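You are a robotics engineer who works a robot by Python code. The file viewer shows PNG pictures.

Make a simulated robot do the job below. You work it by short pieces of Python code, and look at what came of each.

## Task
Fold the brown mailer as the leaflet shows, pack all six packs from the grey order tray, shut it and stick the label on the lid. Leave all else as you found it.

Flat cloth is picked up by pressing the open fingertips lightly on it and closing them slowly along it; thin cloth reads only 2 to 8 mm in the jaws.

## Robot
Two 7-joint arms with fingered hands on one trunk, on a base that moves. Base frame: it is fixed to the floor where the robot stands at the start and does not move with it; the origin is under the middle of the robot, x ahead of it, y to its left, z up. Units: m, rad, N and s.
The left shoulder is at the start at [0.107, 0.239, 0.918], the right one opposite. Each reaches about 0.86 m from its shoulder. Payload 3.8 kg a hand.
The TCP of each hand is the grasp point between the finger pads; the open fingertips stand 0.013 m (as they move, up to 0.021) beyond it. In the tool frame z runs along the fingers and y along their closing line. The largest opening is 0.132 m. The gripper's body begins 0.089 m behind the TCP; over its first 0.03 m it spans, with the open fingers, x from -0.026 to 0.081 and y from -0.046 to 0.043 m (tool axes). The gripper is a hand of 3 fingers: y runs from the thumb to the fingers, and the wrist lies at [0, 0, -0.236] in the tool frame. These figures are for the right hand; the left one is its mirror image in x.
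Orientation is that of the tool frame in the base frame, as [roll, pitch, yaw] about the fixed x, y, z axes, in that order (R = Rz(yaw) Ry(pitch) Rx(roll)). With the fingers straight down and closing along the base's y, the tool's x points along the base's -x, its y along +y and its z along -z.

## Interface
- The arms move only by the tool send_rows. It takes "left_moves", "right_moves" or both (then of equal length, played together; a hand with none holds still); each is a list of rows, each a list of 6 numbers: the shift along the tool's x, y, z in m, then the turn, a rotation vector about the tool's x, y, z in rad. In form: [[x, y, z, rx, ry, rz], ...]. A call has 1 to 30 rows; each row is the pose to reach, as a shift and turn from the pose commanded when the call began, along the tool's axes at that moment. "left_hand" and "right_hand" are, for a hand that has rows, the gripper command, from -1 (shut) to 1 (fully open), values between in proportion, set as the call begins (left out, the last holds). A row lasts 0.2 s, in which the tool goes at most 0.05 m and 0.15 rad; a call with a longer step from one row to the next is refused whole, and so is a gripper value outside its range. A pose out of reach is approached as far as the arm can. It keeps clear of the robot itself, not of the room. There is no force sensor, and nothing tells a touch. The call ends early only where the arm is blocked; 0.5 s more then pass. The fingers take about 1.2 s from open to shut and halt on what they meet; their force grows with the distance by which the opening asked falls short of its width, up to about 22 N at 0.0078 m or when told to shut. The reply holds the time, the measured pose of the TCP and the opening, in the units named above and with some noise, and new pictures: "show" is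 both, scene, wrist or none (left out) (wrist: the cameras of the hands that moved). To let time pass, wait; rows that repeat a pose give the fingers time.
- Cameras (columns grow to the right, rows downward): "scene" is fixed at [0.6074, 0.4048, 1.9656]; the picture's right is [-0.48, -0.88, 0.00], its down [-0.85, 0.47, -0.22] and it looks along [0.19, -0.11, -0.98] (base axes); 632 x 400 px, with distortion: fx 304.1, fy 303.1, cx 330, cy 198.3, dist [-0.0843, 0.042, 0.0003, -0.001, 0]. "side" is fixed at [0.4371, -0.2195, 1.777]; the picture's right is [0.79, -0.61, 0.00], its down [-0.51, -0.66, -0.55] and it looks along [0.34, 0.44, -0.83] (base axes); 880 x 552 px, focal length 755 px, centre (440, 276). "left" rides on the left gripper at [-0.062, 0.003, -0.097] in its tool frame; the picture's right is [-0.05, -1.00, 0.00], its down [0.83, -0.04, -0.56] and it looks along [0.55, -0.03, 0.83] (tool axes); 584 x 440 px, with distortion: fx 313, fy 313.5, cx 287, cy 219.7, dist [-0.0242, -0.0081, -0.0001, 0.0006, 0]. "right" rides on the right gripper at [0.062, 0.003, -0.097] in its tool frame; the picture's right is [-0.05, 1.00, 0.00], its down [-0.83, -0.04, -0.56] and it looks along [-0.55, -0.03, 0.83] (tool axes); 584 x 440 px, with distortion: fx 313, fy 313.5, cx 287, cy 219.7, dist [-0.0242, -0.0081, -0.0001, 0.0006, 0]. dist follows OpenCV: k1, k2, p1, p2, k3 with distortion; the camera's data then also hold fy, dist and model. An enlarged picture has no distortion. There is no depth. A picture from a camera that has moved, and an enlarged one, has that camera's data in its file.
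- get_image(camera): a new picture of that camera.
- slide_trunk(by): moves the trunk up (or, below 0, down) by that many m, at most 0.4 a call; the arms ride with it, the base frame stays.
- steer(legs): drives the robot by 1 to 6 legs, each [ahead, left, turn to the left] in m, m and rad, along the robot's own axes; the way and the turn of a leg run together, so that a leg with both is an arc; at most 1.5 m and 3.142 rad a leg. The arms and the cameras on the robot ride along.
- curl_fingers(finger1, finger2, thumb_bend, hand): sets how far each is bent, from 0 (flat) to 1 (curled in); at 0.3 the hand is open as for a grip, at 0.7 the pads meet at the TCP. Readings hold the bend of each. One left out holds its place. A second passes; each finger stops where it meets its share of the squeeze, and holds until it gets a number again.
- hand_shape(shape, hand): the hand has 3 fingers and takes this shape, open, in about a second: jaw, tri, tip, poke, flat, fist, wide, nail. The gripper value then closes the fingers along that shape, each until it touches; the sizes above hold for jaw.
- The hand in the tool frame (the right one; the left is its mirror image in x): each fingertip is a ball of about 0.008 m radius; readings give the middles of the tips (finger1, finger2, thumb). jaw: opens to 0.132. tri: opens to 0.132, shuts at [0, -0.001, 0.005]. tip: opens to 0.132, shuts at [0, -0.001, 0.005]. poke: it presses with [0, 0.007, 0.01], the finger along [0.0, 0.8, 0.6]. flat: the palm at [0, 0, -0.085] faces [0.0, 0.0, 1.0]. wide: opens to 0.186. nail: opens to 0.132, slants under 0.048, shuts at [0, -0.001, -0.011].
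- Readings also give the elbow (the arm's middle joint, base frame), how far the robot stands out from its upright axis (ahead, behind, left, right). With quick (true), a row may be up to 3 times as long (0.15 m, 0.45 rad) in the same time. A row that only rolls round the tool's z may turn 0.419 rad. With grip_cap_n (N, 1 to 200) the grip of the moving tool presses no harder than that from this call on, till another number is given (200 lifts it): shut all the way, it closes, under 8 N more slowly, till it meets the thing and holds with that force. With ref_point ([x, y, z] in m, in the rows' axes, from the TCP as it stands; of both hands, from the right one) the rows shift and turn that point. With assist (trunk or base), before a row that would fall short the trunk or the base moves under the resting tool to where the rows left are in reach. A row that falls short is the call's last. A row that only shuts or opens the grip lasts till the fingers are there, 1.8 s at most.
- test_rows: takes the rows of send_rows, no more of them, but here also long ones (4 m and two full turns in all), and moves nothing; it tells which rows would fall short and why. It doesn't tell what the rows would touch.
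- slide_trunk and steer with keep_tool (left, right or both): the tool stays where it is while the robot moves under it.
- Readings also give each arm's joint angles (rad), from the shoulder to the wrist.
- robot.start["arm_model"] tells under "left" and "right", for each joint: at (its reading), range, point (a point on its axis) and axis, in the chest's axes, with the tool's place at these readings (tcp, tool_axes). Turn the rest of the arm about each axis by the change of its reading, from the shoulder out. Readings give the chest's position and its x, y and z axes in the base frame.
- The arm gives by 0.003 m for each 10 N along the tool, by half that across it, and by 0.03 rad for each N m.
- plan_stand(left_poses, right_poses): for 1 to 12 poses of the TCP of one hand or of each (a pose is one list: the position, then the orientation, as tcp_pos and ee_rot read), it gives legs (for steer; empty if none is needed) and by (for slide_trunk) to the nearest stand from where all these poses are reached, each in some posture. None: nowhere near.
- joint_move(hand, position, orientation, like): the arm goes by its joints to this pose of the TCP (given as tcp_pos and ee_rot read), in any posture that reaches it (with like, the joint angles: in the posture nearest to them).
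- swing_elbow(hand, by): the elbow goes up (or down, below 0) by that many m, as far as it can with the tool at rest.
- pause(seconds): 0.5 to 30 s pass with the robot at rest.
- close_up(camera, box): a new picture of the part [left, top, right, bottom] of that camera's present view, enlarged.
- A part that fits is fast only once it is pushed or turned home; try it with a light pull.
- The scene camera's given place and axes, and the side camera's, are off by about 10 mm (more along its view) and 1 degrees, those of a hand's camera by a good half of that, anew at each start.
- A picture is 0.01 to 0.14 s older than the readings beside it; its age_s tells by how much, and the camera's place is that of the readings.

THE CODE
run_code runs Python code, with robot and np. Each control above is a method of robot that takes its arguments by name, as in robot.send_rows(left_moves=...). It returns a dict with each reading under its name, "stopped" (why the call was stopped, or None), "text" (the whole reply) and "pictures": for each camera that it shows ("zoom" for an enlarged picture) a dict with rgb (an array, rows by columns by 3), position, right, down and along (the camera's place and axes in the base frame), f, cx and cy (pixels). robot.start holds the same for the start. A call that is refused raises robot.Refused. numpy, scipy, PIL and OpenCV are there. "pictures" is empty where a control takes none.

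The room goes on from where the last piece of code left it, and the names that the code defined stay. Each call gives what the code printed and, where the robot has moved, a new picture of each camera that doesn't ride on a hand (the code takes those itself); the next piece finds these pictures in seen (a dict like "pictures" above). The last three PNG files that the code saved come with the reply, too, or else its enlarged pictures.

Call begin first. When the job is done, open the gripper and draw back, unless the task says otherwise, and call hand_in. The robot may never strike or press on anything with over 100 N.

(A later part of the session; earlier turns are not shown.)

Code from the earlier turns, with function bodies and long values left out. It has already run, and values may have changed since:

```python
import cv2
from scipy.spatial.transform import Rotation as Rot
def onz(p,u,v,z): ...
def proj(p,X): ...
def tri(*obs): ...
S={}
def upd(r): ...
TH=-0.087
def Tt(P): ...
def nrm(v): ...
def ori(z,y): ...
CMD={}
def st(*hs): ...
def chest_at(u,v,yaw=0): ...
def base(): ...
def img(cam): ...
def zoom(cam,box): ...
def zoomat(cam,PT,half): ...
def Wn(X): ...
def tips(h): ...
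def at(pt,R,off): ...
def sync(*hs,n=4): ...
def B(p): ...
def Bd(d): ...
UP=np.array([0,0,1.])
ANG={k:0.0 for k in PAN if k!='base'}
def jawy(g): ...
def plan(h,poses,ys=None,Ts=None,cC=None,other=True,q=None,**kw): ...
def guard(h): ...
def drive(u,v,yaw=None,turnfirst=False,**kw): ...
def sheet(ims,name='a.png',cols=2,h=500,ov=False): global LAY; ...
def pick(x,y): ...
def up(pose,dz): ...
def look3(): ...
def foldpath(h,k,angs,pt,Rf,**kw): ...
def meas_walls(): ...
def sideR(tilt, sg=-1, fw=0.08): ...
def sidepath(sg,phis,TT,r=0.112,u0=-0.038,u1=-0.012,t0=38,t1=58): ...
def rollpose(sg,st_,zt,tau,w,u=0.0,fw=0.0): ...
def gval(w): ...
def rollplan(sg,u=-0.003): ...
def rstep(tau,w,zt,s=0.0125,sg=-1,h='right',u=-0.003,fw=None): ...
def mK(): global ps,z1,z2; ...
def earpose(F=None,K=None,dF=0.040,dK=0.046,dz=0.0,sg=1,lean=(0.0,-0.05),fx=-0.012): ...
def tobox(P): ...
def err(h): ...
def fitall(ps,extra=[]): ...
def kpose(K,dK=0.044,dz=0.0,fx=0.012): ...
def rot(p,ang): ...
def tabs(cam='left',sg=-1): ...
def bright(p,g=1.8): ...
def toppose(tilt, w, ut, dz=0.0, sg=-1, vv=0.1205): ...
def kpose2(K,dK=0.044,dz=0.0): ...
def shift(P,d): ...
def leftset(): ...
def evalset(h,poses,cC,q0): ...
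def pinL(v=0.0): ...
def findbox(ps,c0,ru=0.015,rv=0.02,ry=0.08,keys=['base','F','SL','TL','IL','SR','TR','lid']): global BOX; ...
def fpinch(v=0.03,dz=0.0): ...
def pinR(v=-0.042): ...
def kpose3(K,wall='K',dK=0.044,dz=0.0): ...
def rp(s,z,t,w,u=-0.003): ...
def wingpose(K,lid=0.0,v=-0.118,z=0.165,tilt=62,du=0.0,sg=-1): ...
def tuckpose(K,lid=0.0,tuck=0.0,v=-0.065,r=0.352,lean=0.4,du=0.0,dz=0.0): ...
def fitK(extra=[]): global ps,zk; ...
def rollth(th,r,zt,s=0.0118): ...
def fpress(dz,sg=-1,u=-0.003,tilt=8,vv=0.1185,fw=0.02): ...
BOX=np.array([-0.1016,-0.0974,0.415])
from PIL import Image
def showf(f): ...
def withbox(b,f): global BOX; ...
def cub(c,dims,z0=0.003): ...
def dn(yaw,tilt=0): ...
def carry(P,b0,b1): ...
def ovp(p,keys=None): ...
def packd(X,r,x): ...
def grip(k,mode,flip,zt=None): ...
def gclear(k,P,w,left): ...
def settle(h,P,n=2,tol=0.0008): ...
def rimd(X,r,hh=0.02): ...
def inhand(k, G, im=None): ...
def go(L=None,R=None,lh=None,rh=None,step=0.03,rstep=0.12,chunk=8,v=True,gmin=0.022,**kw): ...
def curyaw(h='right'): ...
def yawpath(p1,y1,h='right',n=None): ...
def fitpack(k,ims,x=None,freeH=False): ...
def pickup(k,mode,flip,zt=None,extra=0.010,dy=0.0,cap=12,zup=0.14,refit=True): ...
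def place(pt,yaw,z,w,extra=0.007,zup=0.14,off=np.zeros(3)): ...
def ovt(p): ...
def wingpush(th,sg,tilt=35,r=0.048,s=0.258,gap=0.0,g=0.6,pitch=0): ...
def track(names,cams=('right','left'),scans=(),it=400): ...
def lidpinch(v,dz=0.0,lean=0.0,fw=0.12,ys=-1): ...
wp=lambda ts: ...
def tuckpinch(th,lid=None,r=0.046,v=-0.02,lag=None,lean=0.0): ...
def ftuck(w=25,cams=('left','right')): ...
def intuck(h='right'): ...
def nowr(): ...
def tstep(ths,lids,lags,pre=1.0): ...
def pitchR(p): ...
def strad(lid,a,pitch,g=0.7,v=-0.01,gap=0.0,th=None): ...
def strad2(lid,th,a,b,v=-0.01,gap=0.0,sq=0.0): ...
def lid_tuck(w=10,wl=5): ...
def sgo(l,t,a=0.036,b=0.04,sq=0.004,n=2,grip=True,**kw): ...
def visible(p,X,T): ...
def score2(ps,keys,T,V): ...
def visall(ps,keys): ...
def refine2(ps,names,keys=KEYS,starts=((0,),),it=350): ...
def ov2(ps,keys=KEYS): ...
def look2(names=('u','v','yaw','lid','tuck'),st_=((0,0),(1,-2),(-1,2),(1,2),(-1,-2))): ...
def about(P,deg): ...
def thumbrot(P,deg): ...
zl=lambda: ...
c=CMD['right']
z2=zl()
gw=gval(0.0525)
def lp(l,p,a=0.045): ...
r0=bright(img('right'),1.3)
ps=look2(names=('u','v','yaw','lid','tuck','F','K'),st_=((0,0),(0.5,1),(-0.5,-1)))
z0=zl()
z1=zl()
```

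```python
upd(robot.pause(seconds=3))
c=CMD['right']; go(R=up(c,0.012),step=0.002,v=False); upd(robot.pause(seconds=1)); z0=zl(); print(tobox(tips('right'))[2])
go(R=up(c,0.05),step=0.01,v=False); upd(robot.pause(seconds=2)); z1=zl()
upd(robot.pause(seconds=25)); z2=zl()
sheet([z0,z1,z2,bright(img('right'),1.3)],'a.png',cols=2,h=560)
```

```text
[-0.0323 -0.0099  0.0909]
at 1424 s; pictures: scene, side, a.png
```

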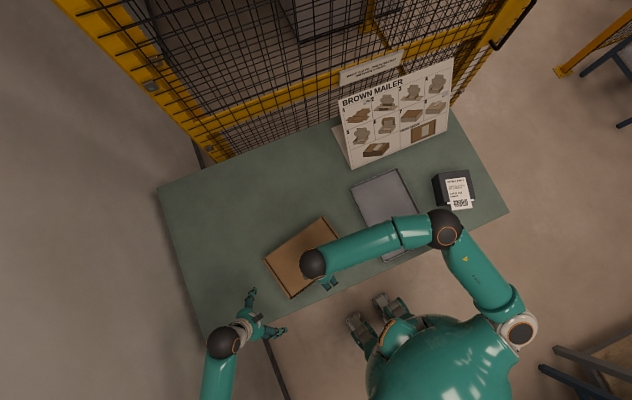

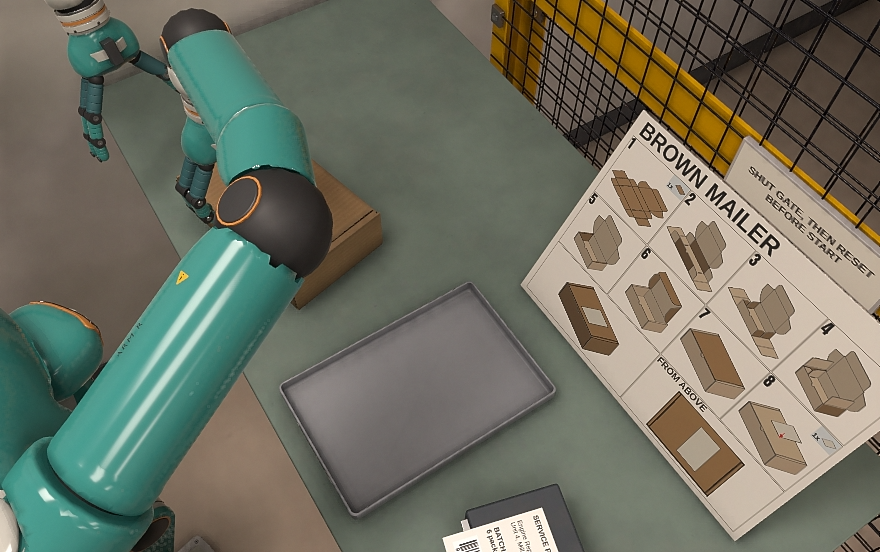

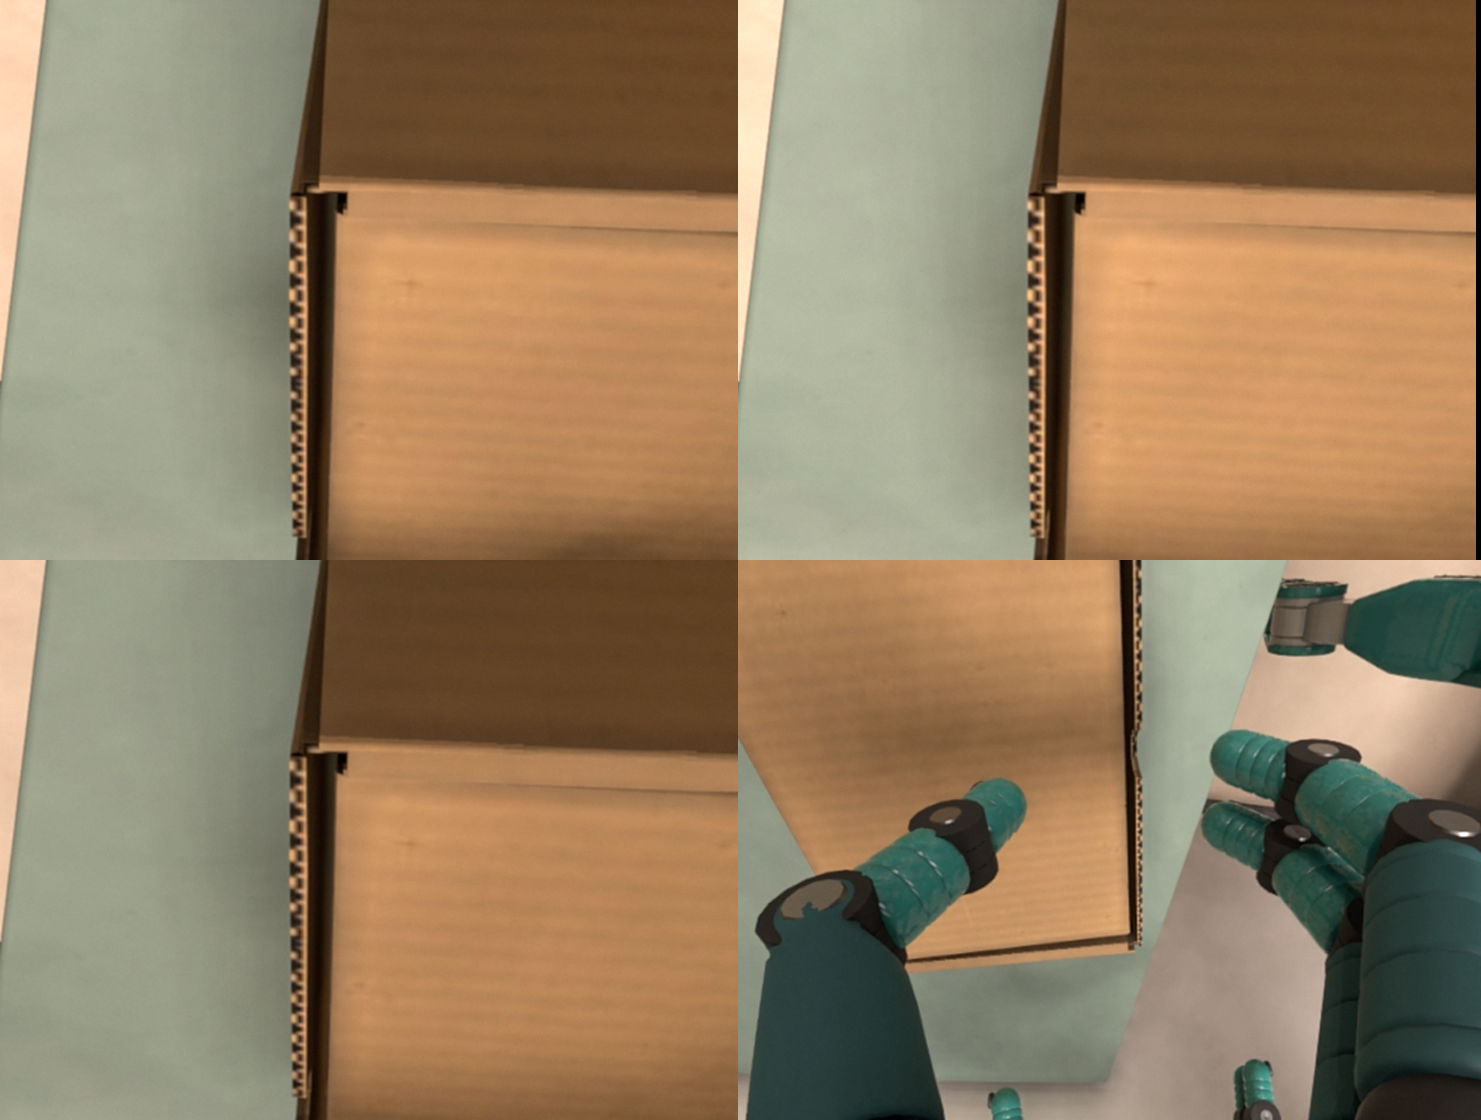

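```python
ANG['lid']=90.5; ANG['tuck']=88
za=zoom('side',[620,370,780,510]); zb=zoom('side',[720,380,860,490]); zc=zoom('side',[530,265,650,370]); zd=zoomat('scene',[-0.06,-0.66,0.06],0.11)
sheet([bright(za,1.25),bright(zb,1.25),bright(zc,1.25),bright(zd,1.4)],'a.png',cols=2,h=600)
```

```text
at 1424 s; pictures: a.png
```

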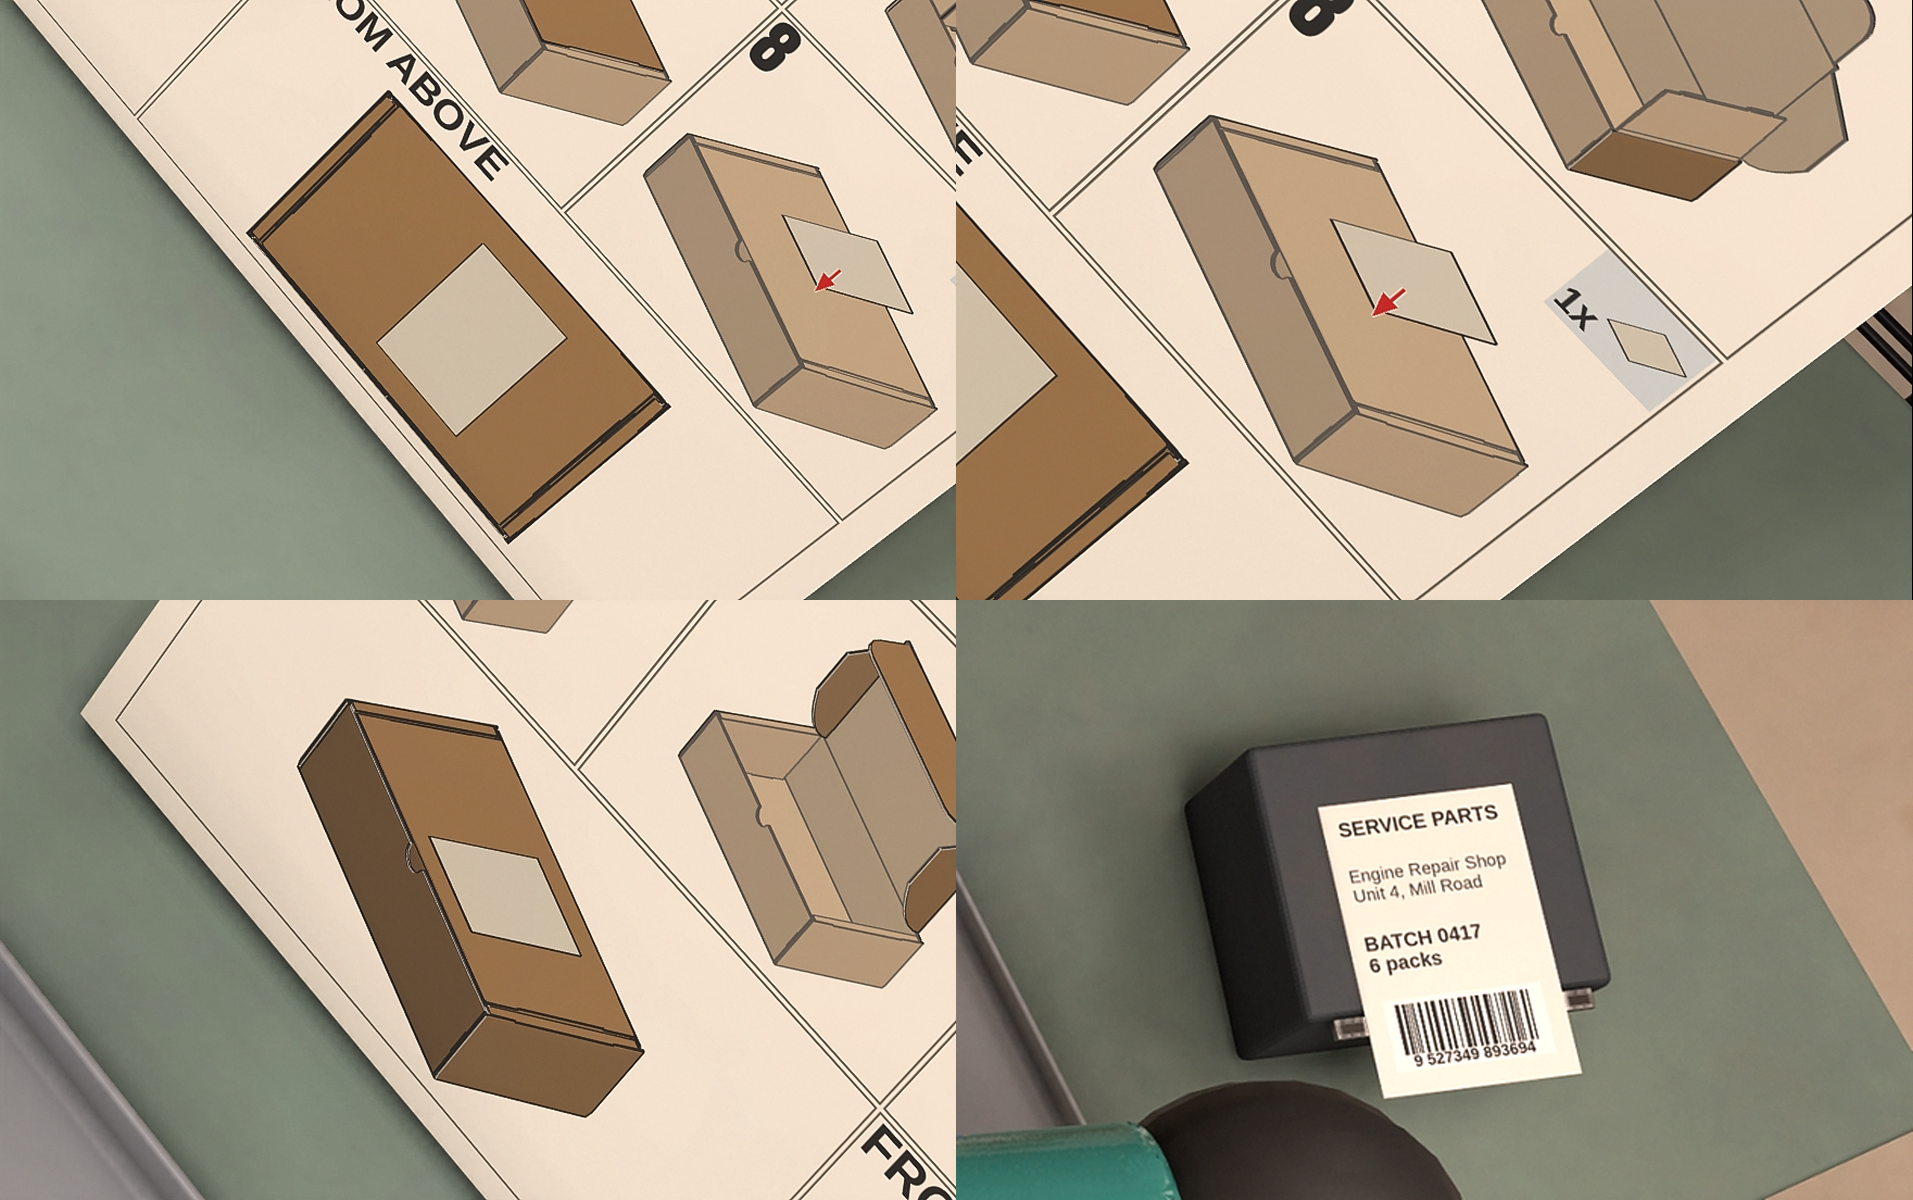

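```python
Hm=cv2.getPerspectiveTransform(np.float32([(389,92),(670,406),(509,542),(248,233)]),np.float32([(0.08,0.126),(0.08,-0.126),(-0.08,-0.126),(-0.08,0.126)]))
LC=cv2.perspectiveTransform(np.float32([[(483,243),(567,338),(457,436),(377,343)]]),Hm)[0]; print(LC,LC.mean(0))
lab_scene=[pick(*p) for p in ((1318,807),(1511,783),(1582,1073),(1384,1098))]
print([np.round(Tt(onz(*p,0.882+0.075)),4) for p in lab_scene])
print(base(),curyaw())
Va=(np.array([-0.12,-0.56,0.16]),dn(-90)); 
for V in [(np.array([-0.12,-0.3,0.18]),dn(60)),(np.array([-0.1,-0.45,0.18]),dn(0)),(np.array([-0.1,-0.55,0.15]),dn(-80)),(np.array([-0.12,-0.64,0.16]),dn(-17))]:
    plan('right',[V],ys=jawy(1),th=0.03)
```

```text
[[ 0.0568  0.018 ]
 [ 0.0566 -0.0577]
 [-0.0571 -0.0579]
 [-0.0576  0.0175]] [-0.0003 -0.02  ]
Traceback (most recent call last):
  File "code249", line 4, in <module>
    print([np.round(Tt(onz(*p,0.882+0.075)),4) for p in lab_scene])
                       ~~~^^^^^^^^^^^^^^^^
  File "code4", line 14, in onz
    o,d=ray(p,u,v); return o+d*(z-o[2])/d[2]
        ~~~^^^^^^^
  File "code4", line 5, in ray
    fx=p['f']; fy=p.get('fy',fx)
       ~^^^^^
IndexError: only integers, slices (`:`), ellipsis (`...`), numpy.newaxis (`None`) and integer or boolean arrays are valid indices
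at 1424 s; pictures: none, as the robot has not moved
```

```python
lab_scene=[(zd,)+tuple(pick(*p)[1:]) for p in ((1318,807),(1511,783),(1582,1073),(1384,1098))]
print([np.round(Tt(onz(*p,0.882+0.075)),4) for p in lab_scene])
print(base(),curyaw())
VV=[(np.array([-0.12,-0.3,0.18]),dn(60)),(np.array([-0.1,-0.45,0.18]),dn(0)),(np.array([-0.09,-0.55,0.13]),dn(-100)),(np.array([-0.12,-0.64,0.15]),dn(-17))]
plan('right',VV,ys=jawy(1),th=0.03)
```

```text
[array([-0.0094, -0.6328,  0.075 ]), array([-0.0305, -0.7048,  0.075 ]), array([-0.1391, -0.6732,  0.075 ]), array([-0.1178, -0.6012,  0.075 ])]
[-0.5224 -0.2771  0.189 ] 102.6623672723912
0 [-0.12 -0.3   0.18] q [ 2.4  1.1 -1.8  2.   2.1 -1.3 -1.2]  el [-0.18 -0.59  0.48] {}
1 [-0.1  -0.45  0.18] q [ 2.4  1.5 -2.   2.1  2.  -1.4 -0.4]  el [-0.25 -0.71  0.46] {}
2 [-0.09 -0.55  0.13] q [ 2.4  1.7 -2.1  2.1  1.9 -1.4  1.1]  el [-0.29 -0.76  0.42] {}
3 [-0.12 -0.64  0.15] q [ 2.5  2.  -2.1  2.1  1.8 -1.6 -0.6]  el [-0.37 -0.8   0.37] {}
at 1424 s; pictures: none, as the robot has not moved
```

```python
go(R=[up(CMD['right'],0.04),VV[0]],rh=1,grip_cap_n=200,v=False)
go(R=[VV[1],(np.array([-0.09,-0.5,0.14]),dn(-50)),VV[2]]); upd(robot.pause(seconds=0.5)); D1=img('right'); D1z=zoomat('right',[-0.1,-0.65,0.07],0.06)
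go(R=[up(VV[2],0.03),(np.array([-0.11,-0.6,0.16]),dn(-55)),VV[3]]); upd(robot.pause(seconds=0.5)); D2=img('right'); D2z=zoomat('right',[-0.11,-0.642,0.07],0.06)
sheet([D1,D1z,D2,D2z],'a.png',cols=2,h=620)
```

```text
R p [-0.0881 -0.5516  0.1299] err [ 1.8991 -1.6415 -0.1   ] rerr [ 0.002 -0.003  0.004] w 0.1314 q [2.346, 1.717, -2.101, 2.107, 1.871, -1.351, 1.065] elb [-0.29 -0.76  0.42]
R p [-0.118  -0.6409  0.1507] err [ 2.0395 -0.8735  0.7   ] rerr [ 0.005 -0.     0.001] w 0.1314 q [2.288, 2.026, -1.936, 2.101, 1.833, -1.576, -0.611] elb [-0.37 -0.81  0.38]
at 1439 s; pictures: scene, side, a.png
```

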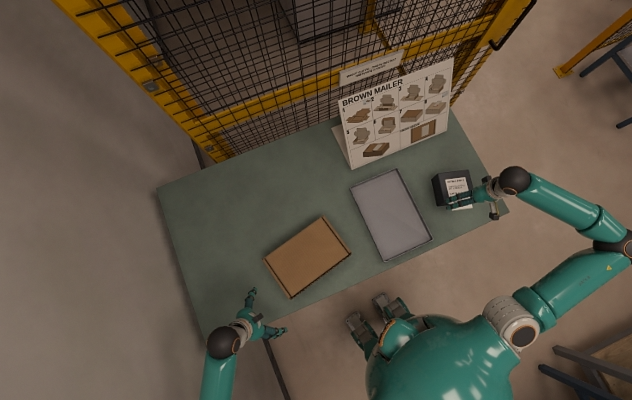

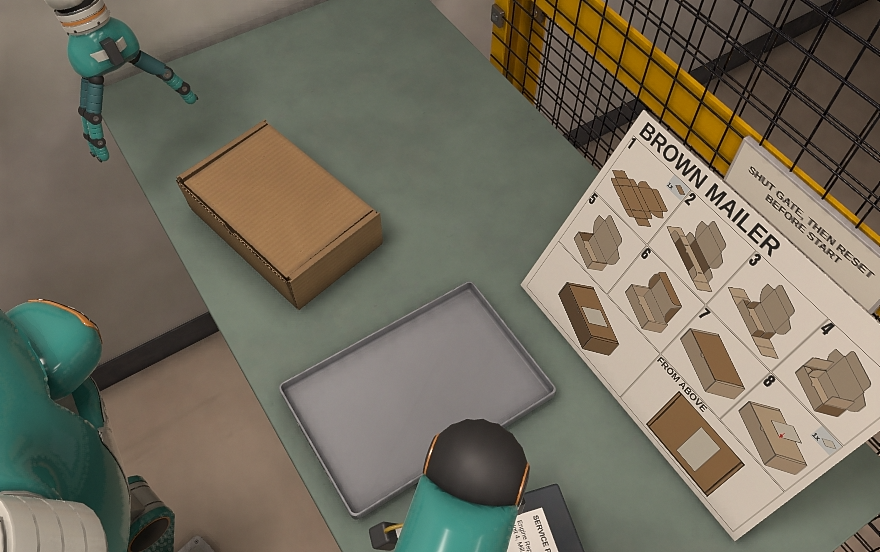

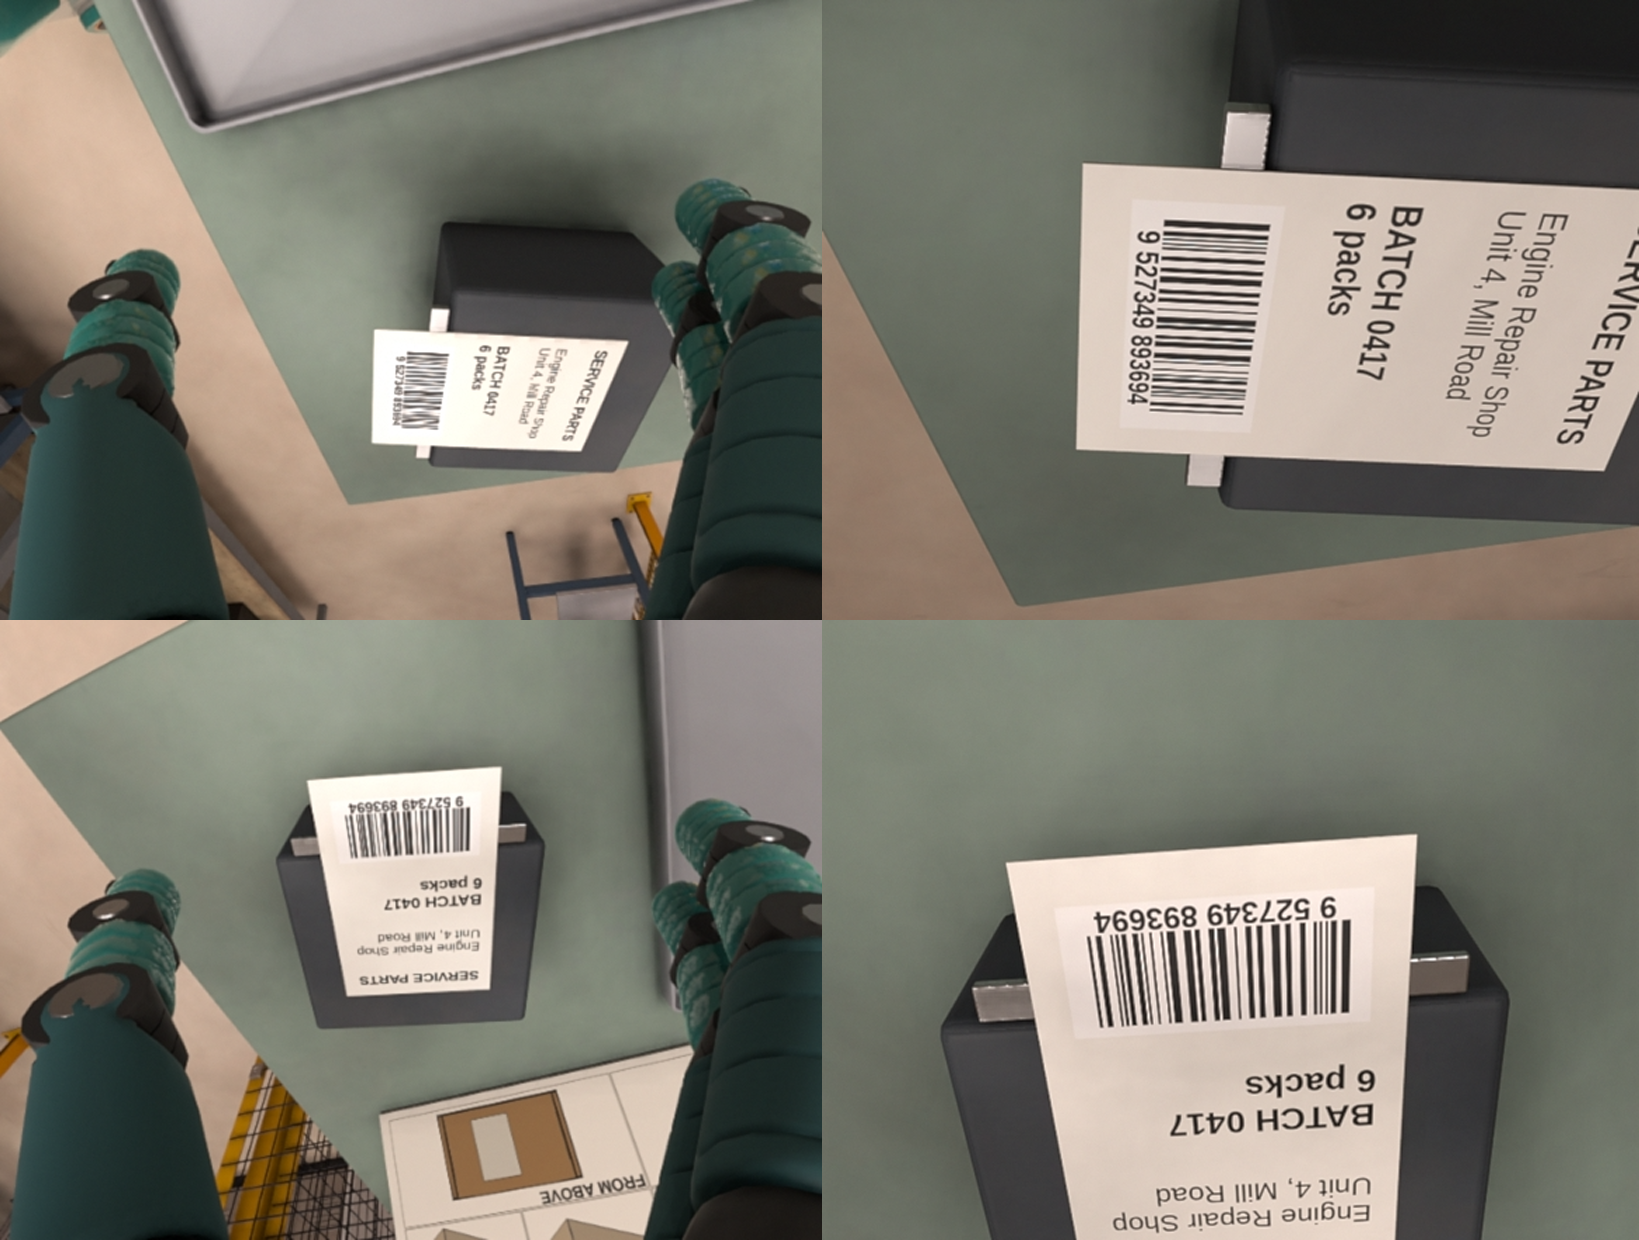

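```python
def T3(*pts,extra=()):
    r=tri(*[pick(*p) for p in pts],*extra); return r
for n_,pts,ex in (('nearL',[(375,329),(1083,163),(501,767),(1417,835)],[lab_scene[3]]),('nearR',[(372,442),(1077,448),(307,780),(1006,863)],[lab_scene[2]]),('farL',[(629,340),(490,989)],[lab_scene[0]]),('farR',[(582,451),(347,996)],[lab_scene[1]]),('barL',[(1226,112),(1468,958)],[]),('barR',[(1186,484),(974,988)],[])):
    r=T3(*pts); r2=T3(*pts,extra=ex); f_=lambda r:np.round(Tt(r[0] if isinstance(r,tuple) else r),4)
    print(n_,f_(r),f_(r2),r[1] if isinstance(r,tuple) else '')
```

```text
nearL [-0.1177 -0.6044  0.0757] [-0.1176 -0.6039  0.075 ] [0.0006, 0.0005, 0.0006, 0.0005]
nearR [-0.1389 -0.6764  0.0749] [-0.1389 -0.6757  0.0749] [0.0002, 0.0005, 0.0005, 0.0002]
farL [-0.0103 -0.6356  0.076 ] [-0.0097 -0.6349  0.0751] [0.0002, 0.0002]
farR [-0.031  -0.7081  0.0756] [-0.0311 -0.7066  0.0758] [0.0004, 0.0004]
barL [-0.0916 -0.6002  0.0754] [-0.0916 -0.6002  0.0754] [0.0002, 0.0002]
barR [-0.1191 -0.6937  0.0747] [-0.1191 -0.6937  0.0747] [0.0003, 0.0003]
at 1439 s; pictures: none, as the robot has not moved
```

```python
LN=np.array([-0.1283,-0.6403,0.0755]); LA=nrm([0.1076,-0.0315,0]); LY=np.degrees(np.arctan2(LA[1],LA[0]))
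def hor(yaw,beta):
    a=np.radians(yaw); b=np.radians(beta); d=np.array([np.cos(a),np.sin(a),0]); return ori(d*np.cos(b)-UP*np.sin(b),-d*np.sin(b)-UP*np.cos(b))
GL=at(LN+LA*0.011,hor(LY,10),[0,-0.0005,0.0045])
byaw=np.degrees(BOX[2])
PLc=at(B([-0.044,-0.02,0.105]),hor(byaw,35),[0,-0.0005,0.0045])
path=[(np.array([-0.12,-0.6,0.17]),dn(30)),(np.array([-0.13,-0.6,0.17]),dn(LY+90)),(np.array([-0.15,-0.62,0.15]),hor(LY,60)),(np.array([-0.17,-0.63,0.11]),hor(LY,30)),up(GL,-LA*0.04),GL,up(GL,0.06),(np.array([-0.12,-0.4,0.16]),hor(0,25)),up(PLc,0.04),PLc]
for b_ in [tuple(base()),(-0.62,-0.3,0.15),(-0.66,-0.33,0.1),(-0.7,-0.4,0.0)]:
    print(b_); plan('right',path,ys=jawy(-0.55),cC=chest_at(*b_),other=False,skip=('disp',))
```

```text
(np.float64(-0.5223950490435016), np.float64(-0.27713922987342937), np.float64(0.189))
0 [-0.12 -0.6   0.17] q [ 2.3  1.9 -1.9  2.1  1.9 -1.6 -1.3]  el [-0.35 -0.79  0.39] {}
1 [-0.13 -0.6   0.17] q [ 2.3  2.  -1.9  2.2  1.9 -1.6 -2. ]  el [-0.35 -0.8   0.39] {}
2 [-0.15 -0.62  0.15] q [ 3.   2.4 -2.4  2.5  1.3 -1.8 -2. ] E0.032 el [-0.41 -0.81  0.25] {}
3 [-0.17 -0.63  0.11] q [ 1.9  2.6 -2.6  2.5 -0.5 -0.6 -1.2] E0.114 el [-0.55 -0.8   0.33] {}
4 [-0.16  -0.631  0.076] q [ 1.2  1.6 -2.4  2.5 -0.9 -2.  -0.7] E0.055 el [-0.28 -0.78  0.28] {}
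5 [-0.122 -0.642  0.076] q [ 1.5  1.5 -2.6  2.5 -0.7 -2.  -0.6] E0.036 el [-0.25 -0.77  0.31] {}
6 [-0.122 -0.642  0.136] q [ 1.6  1.8 -2.6  2.5 -0.9 -1.7 -0.7] E0.075 el [-0.33 -0.8   0.35] {}
7 [-0.12 -0.4   0.16] q [ 3.  -0.  -2.6  2.5  1.  -1.   0.2] E0.082 el [-0.35 -0.27  0.53] {}
8 [-0.1   -0.114  0.147] q [ 3.   0.1 -2.3  2.   1.2 -0.8 -0.5]  el [-0.35 -0.29  0.54] {}
9 [-0.1   -0.114  0.107] q [ 2.9 -0.  -2.3  2.   1.1 -0.8 -0.4]  el [-0.34 -0.27  0.52] {'fM>F': 3, 'fD>F': 1, 'ftip>lid': 4, 'fM>lid': 8, 'fD>lid': 2, 'fM>tuck': 8, 'fD>tuck': 2}
(-0.62, -0.3, 0.15)
0 [-0.12 -0.6   0.17] q [ 2.2  1.6 -1.8  1.8  1.9 -1.5 -1.4]  el [-0.37 -0.77  0.42] {}
1 [-0.13 -0.6   0.17] q [ 2.2  1.6 -1.8  1.8  1.9 -1.5 -2.1]  el [-0.37 -0.77  0.42] {}
2 [-0.15 -0.62  0.15] q [ 2.1  1.9 -1.8  2.4  1.3 -1.3 -1.8]  el [-0.45 -0.82  0.39] {}
3 [-0.17 -0.63  0.11] q [ 2.3  1.8 -2.6  2.5  0.2 -1.2 -1.1] E0.051 el [-0.42 -0.81  0.39] {}
4 [-0.16  -0.631  0.076] q [ 1.8  1.3 -2.6  2.5 -0.4 -1.9 -0.6] E0.010 el [-0.31 -0.74  0.34] {}
5 [-0.122 -0.642  0.076] q [ 1.9  1.4 -2.6  2.4 -0.3 -1.8 -0.6]  el [-0.32 -0.75  0.36] {}
6 [-0.122 -0.642  0.136] q [ 2.   1.6 -2.6  2.5 -0.3 -1.6 -0.8] E0.013 el [-0.37 -0.78  0.39] {}
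7 [-0.12 -0.4   0.16] q [ 2.6  0.7 -2.5  2.5  0.6 -1.3 -0.4]  el [-0.31 -0.52  0.53] {}
8 [-0.1   -0.114  0.147] q [ 2.5  0.3 -2.1  1.7  1.1 -1.  -0.9]  el [-0.31 -0.38  0.48] {}
9 [-0.1   -0.114  0.107] q [ 2.4  0.2 -2.1  1.7  1.  -1.  -0.9]  el [-0.3  -0.36  0.46] {'fM>F': 3, 'fD>F': 1, 'ftip>lid': 4, 'fM>lid': 8, 'fD>lid': 2, 'fM>tuck': 8, 'fD>tuck': 2}
(-0.66, -0.33, 0.1)
0 [-0.12 -0.6   0.17] q [ 2.1  1.3 -1.8  1.5  2.  -1.5 -1.4]  el [-0.37 -0.76  0.42] {}
1 [-0.13 -0.6   0.17] q [ 2.1  1.4 -1.7  1.6  1.9 -1.5 -2.2]  el [-0.38 -0.77  0.42] {}
2 [-0.15 -0.62  0.15] q [ 2.   1.6 -1.7  2.2  1.3 -1.3 -1.7]  el [-0.44 -0.82  0.4 ] {}
3 [-0.17 -0.63  0.11] q [ 2.3  1.4 -2.6  2.5  0.3 -1.3 -0.8] E0.009 el [-0.4  -0.78  0.44] {}
4 [-0.16  -0.631  0.076] q [ 1.9  1.1 -2.5  2.4 -0.1 -1.9 -0.5]  el [-0.33 -0.73  0.36] {}
5 [-0.122 -0.642  0.076] q [ 2.   1.2 -2.5  2.3 -0.1 -1.7 -0.5]  el [-0.33 -0.74  0.37] {}
6 [-0.122 -0.642  0.136] q [ 2.2  1.3 -2.6  2.4 -0.  -1.6 -0.6]  el [-0.37 -0.76  0.41] {}
7 [-0.12 -0.4   0.16] q [ 2.3  0.9 -2.1  2.3  0.6 -1.4 -0.8]  el [-0.32 -0.62  0.46] {}
8 [-0.1   -0.114  0.147] q [ 2.2  0.2 -1.8  1.5  1.  -1.1 -1.3]  el [-0.31 -0.43  0.41] {}
9 [-0.1   -0.114  0.107] q [ 2.2  0.2 -1.8  1.4  0.9 -1.1 -1.2]  el [-0.31 -0.42  0.38] {'fM>F': 3, 'fD>F': 1, 'ftip>lid': 4, 'fM>lid': 8, 'fD>lid': 2, 'fM>tuck': 8, 'fD>tuck': 2}
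(-0.7, -0.4, 0.0)
0 [-0.12 -0.6   0.17] q [ 2.1  0.9 -1.7  1.2  2.  -1.5 -1.5]  el [-0.38 -0.75  0.41] {}
1 [-0.13 -0.6   0.17] q [ 2.   1.  -1.6  1.3  1.9 -1.5 -2.2]  el [-0.38 -0.77  0.4 ] {}
2 [-0.15 -0.62  0.15] q [ 2.   1.2 -1.6  2.   1.3 -1.3 -1.6]  el [-0.42 -0.83  0.4 ] {}
3 [-0.17 -0.63  0.11] q [ 1.8  1.2 -1.7  2.3  0.5 -1.6 -1.1]  el [-0.41 -0.84  0.34] {}
4 [-0.16  -0.631  0.076] q [ 1.6  1.  -1.9  2.2 -0.1 -1.8 -1. ]  el [-0.39 -0.82  0.28] {}
5 [-0.122 -0.642  0.076] q [ 1.6  1.  -1.9  2.1 -0.1 -1.7 -1. ]  el [-0.39 -0.82  0.29] {}
6 [-0.122 -0.642  0.136] q [ 1.7  1.1 -1.8  2.2  0.1 -1.6 -1. ]  el [-0.4  -0.83  0.33] {}
7 [-0.12 -0.4   0.16] q [ 1.9  0.7 -1.6  2.   0.5 -1.5 -1.3]  el [-0.34 -0.69  0.35] {}
8 [-0.1   -0.114  0.147] q [ 2.  -0.2 -1.4  0.7  0.8 -1.1 -1.8]  el [-0.4  -0.43  0.3 ] {}
9 [-0.1   -0.114  0.107] q [ 1.9 -0.2 -1.4  0.7  0.7 -1.1 -1.8]  el [-0.4  -0.43  0.28] {'fM>F': 3, 'fD>F': 1, 'ftip>lid': 4, 'fM>lid': 8, 'fD>lid': 2, 'fM>tuck': 8, 'fD>tuck': 2}
at 1439 s; pictures: none, as the robot has not moved
```

```python
print('start',Tt([0,0,0]),'TH',TH, S['stands out'])
sc=img('scene'); z=zoom('scene',[452,280,632,400])
for px in ((541,371),(555,349),(600,358),(632,333),(585,400)): print(px,[np.round(Tt(onz(sc,*px,z_))[:2],2).tolist() for z_ in (0.0,0.75,0.9)])
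NB=(-0.69,-0.36,0.1)
plan('right',path,ys=jawy(-0.55),cC=chest_at(*NB),other=False,skip=('disp',))
print(carry(CMD['right'],base(),np.array(NB))[0],carry(CMD['left'],base(),np.array(NB))[0])
sheet([bright(z,1.6),bright(Image.open if 0 else sc,1.5)],'a.png',cols=2,h=600)
```

```text
start [-0.6907 -0.5862 -0.882 ] TH -0.087 [0.504, 0.28, 0.603, 0.62]
(541, 371) [[-1.23, -1.08], [-0.81, -0.72], [-0.72, -0.65]]
(555, 349) [[-1.16, -1.23], [-0.77, -0.81], [-0.69, -0.73]]
(600, 358) [[-1.32, -1.46], [-0.86, -0.95], [-0.77, -0.85]]
(632, 333) [[-1.28, -1.73], [-0.84, -1.12], [-0.75, -1.0]]
(585, 400) [[-1.47, -1.23], [-0.96, -0.81], [-0.85, -0.73]]
0 [-0.12 -0.6   0.17] q [ 2.1  1.2 -1.7  1.4  2.  -1.5 -1.4]  el [-0.37 -0.76  0.42] {}
1 [-0.13 -0.6   0.17] q [ 2.   1.2 -1.7  1.5  1.9 -1.5 -2.2]  el [-0.38 -0.77  0.41] {}
2 [-0.15 -0.62  0.15] q [ 2.   1.5 -1.7  2.1  1.3 -1.3 -1.7]  el [-0.43 -0.83  0.4 ] {}
3 [-0.17 -0.63  0.11] q [ 1.7  1.5 -1.7  2.5  0.4 -1.5 -1.1]  el [-0.42 -0.84  0.35] {}
4 [-0.16  -0.631  0.076] q [ 1.5  1.3 -1.9  2.4 -0.2 -1.8 -0.9]  el [-0.39 -0.81  0.29] {}
5 [-0.122 -0.642  0.076] q [ 1.5  1.3 -1.9  2.2 -0.2 -1.6 -0.9]  el [-0.39 -0.81  0.29] {}
6 [-0.122 -0.642  0.136] q [ 1.6  1.4 -1.8  2.3 -0.  -1.6 -1. ]  el [-0.41 -0.83  0.33] {}
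7 [-0.12 -0.4   0.16] q [ 1.9  0.9 -1.6  2.2  0.5 -1.6 -1.2]  el [-0.32 -0.69  0.35] {}
8 [-0.1   -0.114  0.147] q [ 2.   0.2 -1.4  1.2  0.7 -1.3 -1.6]  el [-0.33 -0.45  0.32] {}
9 [-0.1   -0.114  0.107] q [ 1.9  0.1 -1.5  1.2  0.7 -1.3 -1.6]  el [-0.33 -0.45  0.3 ] {'fM>F': 3, 'fD>F': 1, 'ftip>lid': 4, 'fM>lid': 8, 'fD>lid': 2, 'fM>tuck': 8, 'fD>tuck': 2}
[-0.3214 -0.7572  0.15  ] [-0.3023 -0.0277  0.13  ]
at 1439 s; pictures: a.png
```

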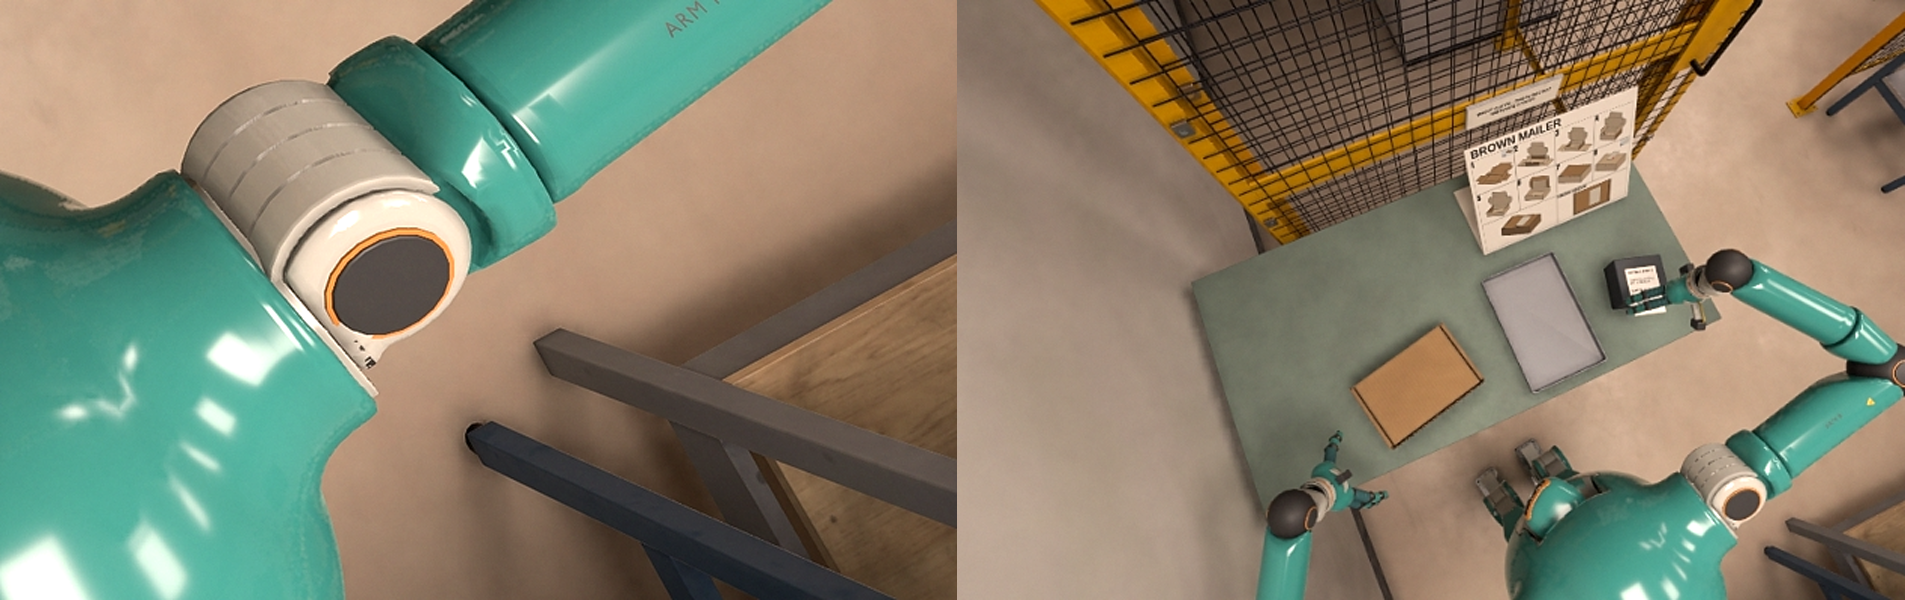

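```python
go(R=path[:2],rh=-0.5,v=False); go(L=up(CMD['left'],0.04),v=False)
NB=(-0.685,-0.36,0.1); r=drive(*NB); sync(n=2)
pre=[(np.array([-0.2,-0.62,0.17]),dn(LY+90)),(np.array([-0.15,-0.62,0.16]),hor(LY,60)),(np.array([-0.14,-0.635,0.135]),hor(LY,32)),up(GL,-LA*0.04+[0,0,0.02]),up(GL,-LA*0.035)]
plan('right',pre,ys=jawy(-0.5),th=0.02)
```

```text
stopped None base [-0.6864 -0.3571  0.105 ] [0.506, 0.28, 0.598, 0.619]
L p [-0.2971 -0.0255  0.1698] err [0. 0. 0.] rerr [0. 0. 0.] w 0.1316 q [1.312, 1.566, -0.761, 1.908, 2.004, -1.552, -2.384] elb [-0.56  0.19  0.33]
R p [-0.3222 -0.7151  0.1698] err [0. 0. 0.] rerr [ 0. -0.  0.] w 0.0337 q [2.225, 1.969, -1.785, 2.178, 1.901, -1.597, -2.053] elb [-0.57 -0.89  0.39]
0 [-0.2  -0.62  0.17] q [ 2.1  1.5 -1.8  1.8  2.  -1.5 -2.1]  el [-0.43 -0.81  0.42] {}
1 [-0.15 -0.62  0.16] q [ 2.1  1.5 -1.8  2.1  1.4 -1.3 -1.7]  el [-0.44 -0.83  0.42] {}
2 [-0.14  -0.635  0.135] q [ 1.9  1.5 -1.8  2.4  0.5 -1.4 -1.2]  el [-0.43 -0.84  0.38] {}
3 [-0.16  -0.631  0.096] q [ 1.6  1.3 -2.   2.4 -0.1 -1.8 -0.9]  el [-0.38 -0.81  0.31] {'ftip>disp': 8, 'fD>disp': 17}
4 [-0.156 -0.632  0.076] q [ 1.6  1.3 -2.   2.4 -0.2 -1.8 -0.9]  el [-0.38 -0.81  0.3 ] {'ftip>disp': 3, 'fD>disp': 12, 'ttip>disp': 17}
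at 1447 s; pictures: scene, side
```

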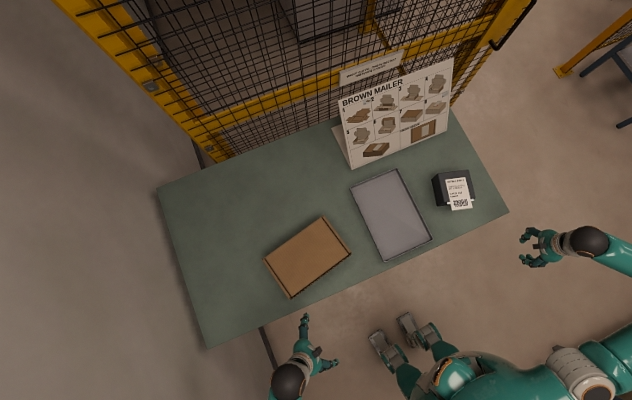

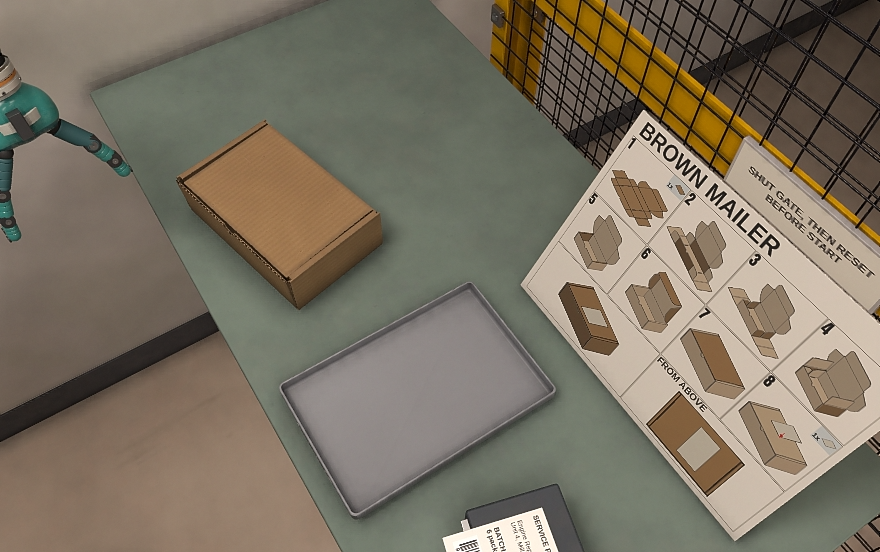

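```python
go(R=pre,step=0.02,rstep=0.1); print(settle('right',pre[-1])); upd(robot.pause(seconds=0.5))
LCOR=np.array([[-0.1177,-0.6044,0.0755],[-0.1389,-0.6762,0.0755],[-0.031,-0.7078,0.0755],[-0.0101,-0.6354,0.0755]])
def ovl(p,C=None):
    im=p['rgb'].copy(); C=LCOR if C is None else C
    P=np.vstack([C[i]+(C[(i+1)%4]-C[i])*np.linspace(0,1,6)[:,None] for i in range(4)]); cv2.polylines(im,[(proj(p,Wn(P))*16).astype(np.int32)],True,(255,0,255),1,cv2.LINE_AA,4)
    return cv2.addWeighted(im,0.6,p['rgb'],0.4,0)
sheet([ovl(img('right')),ovl(zoomat('scene',[-0.13,-0.64,0.07],0.12))],'a.png',cols=2,h=620)
```

```text
R p [-0.1546 -0.6322  0.0741] err [ 1.119   0.0674 -1.689 ] rerr [ 0.001  0.001 -0.   ] w 0.0337 q [1.639, 1.222, -2.086, 2.342, -0.143, -1.796, -0.82] elb [-0.37 -0.8   0.31]
[ 0.4 -0.3 -0.4]
at 1455 s; pictures: scene, side, a.png
```

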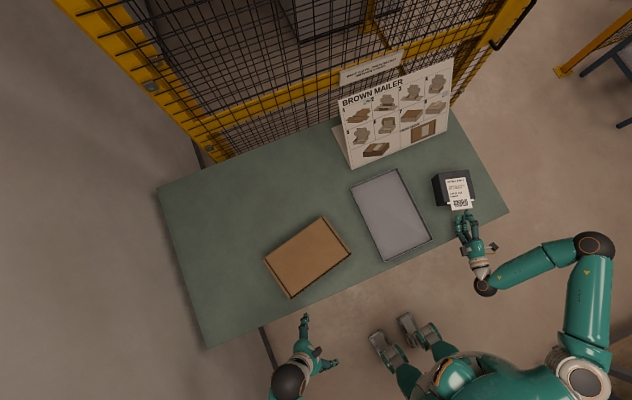

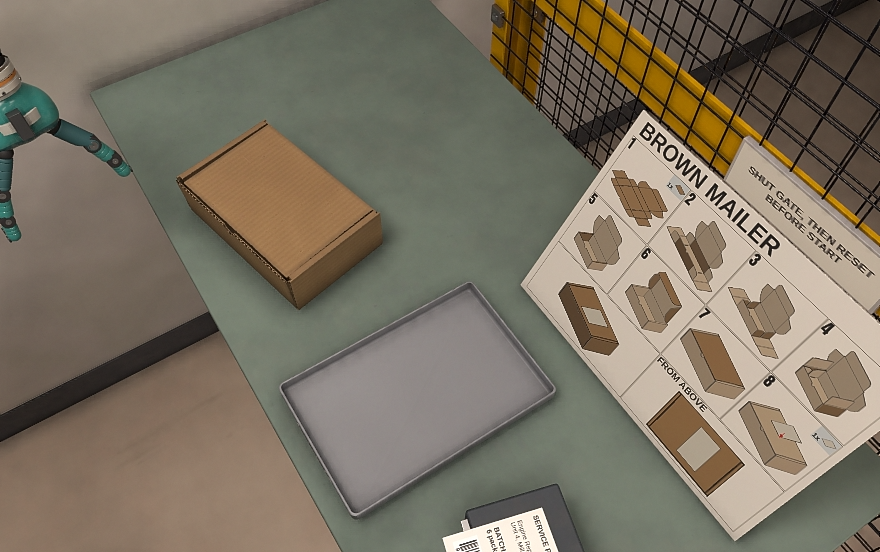

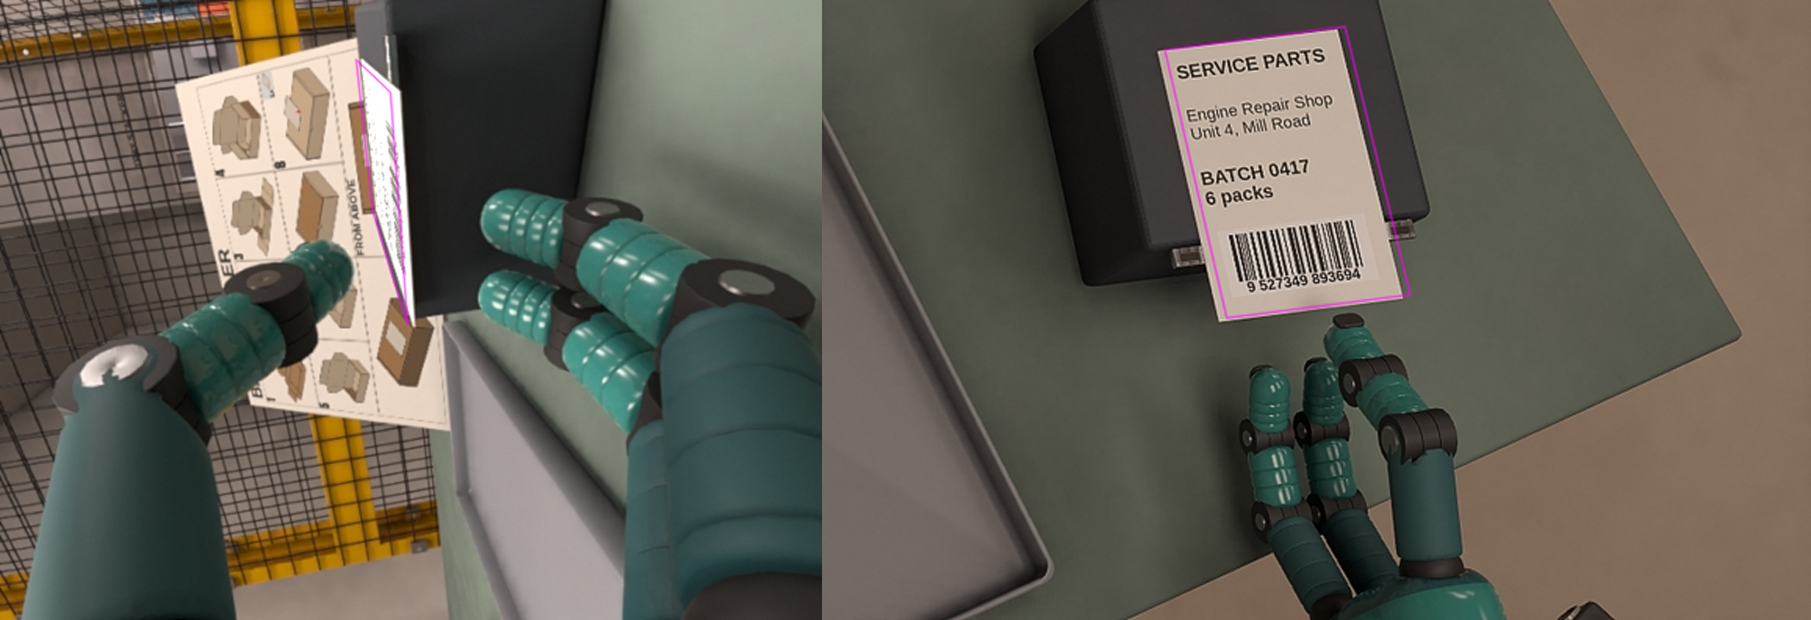

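```python
GL2=up(GL,-0.0018)
go(R=up(GL2,-LA*0.01),step=0.008,v=False); go(R=GL2,step=0.004,v=False); print(settle('right',GL2))
go(R=[CMD['right']]*3,rh=gval(0.013),v=False); upd(robot.pause(seconds=0.6)); st('right')
print(tips('right'),(tips('right')-LN)@LA)
sheet([img('right'),zoom('right',[220,130,400,266]),zoomat('scene',[-0.12,-0.64,0.07],0.07)],'a.png',cols=2,h=560)
```

```text
[ 2.8 -0.5  0.5]
R p [-0.1195 -0.6425  0.0745] err [ 1.7257  0.048  -0.5492] rerr [0.001 0.001 0.002] w 0.0125 q [1.656, 1.248, -2.065, 2.243, -0.122, -1.665, -0.833] elb [-0.37 -0.8   0.32]
[[-0.1206 -0.6544  0.0593]
 [-0.1146 -0.6316  0.0593]
 [-0.1126 -0.6433  0.0893]] [0.0113 0.0107 0.0159]
at 1460 s; pictures: scene, side, a.png
```

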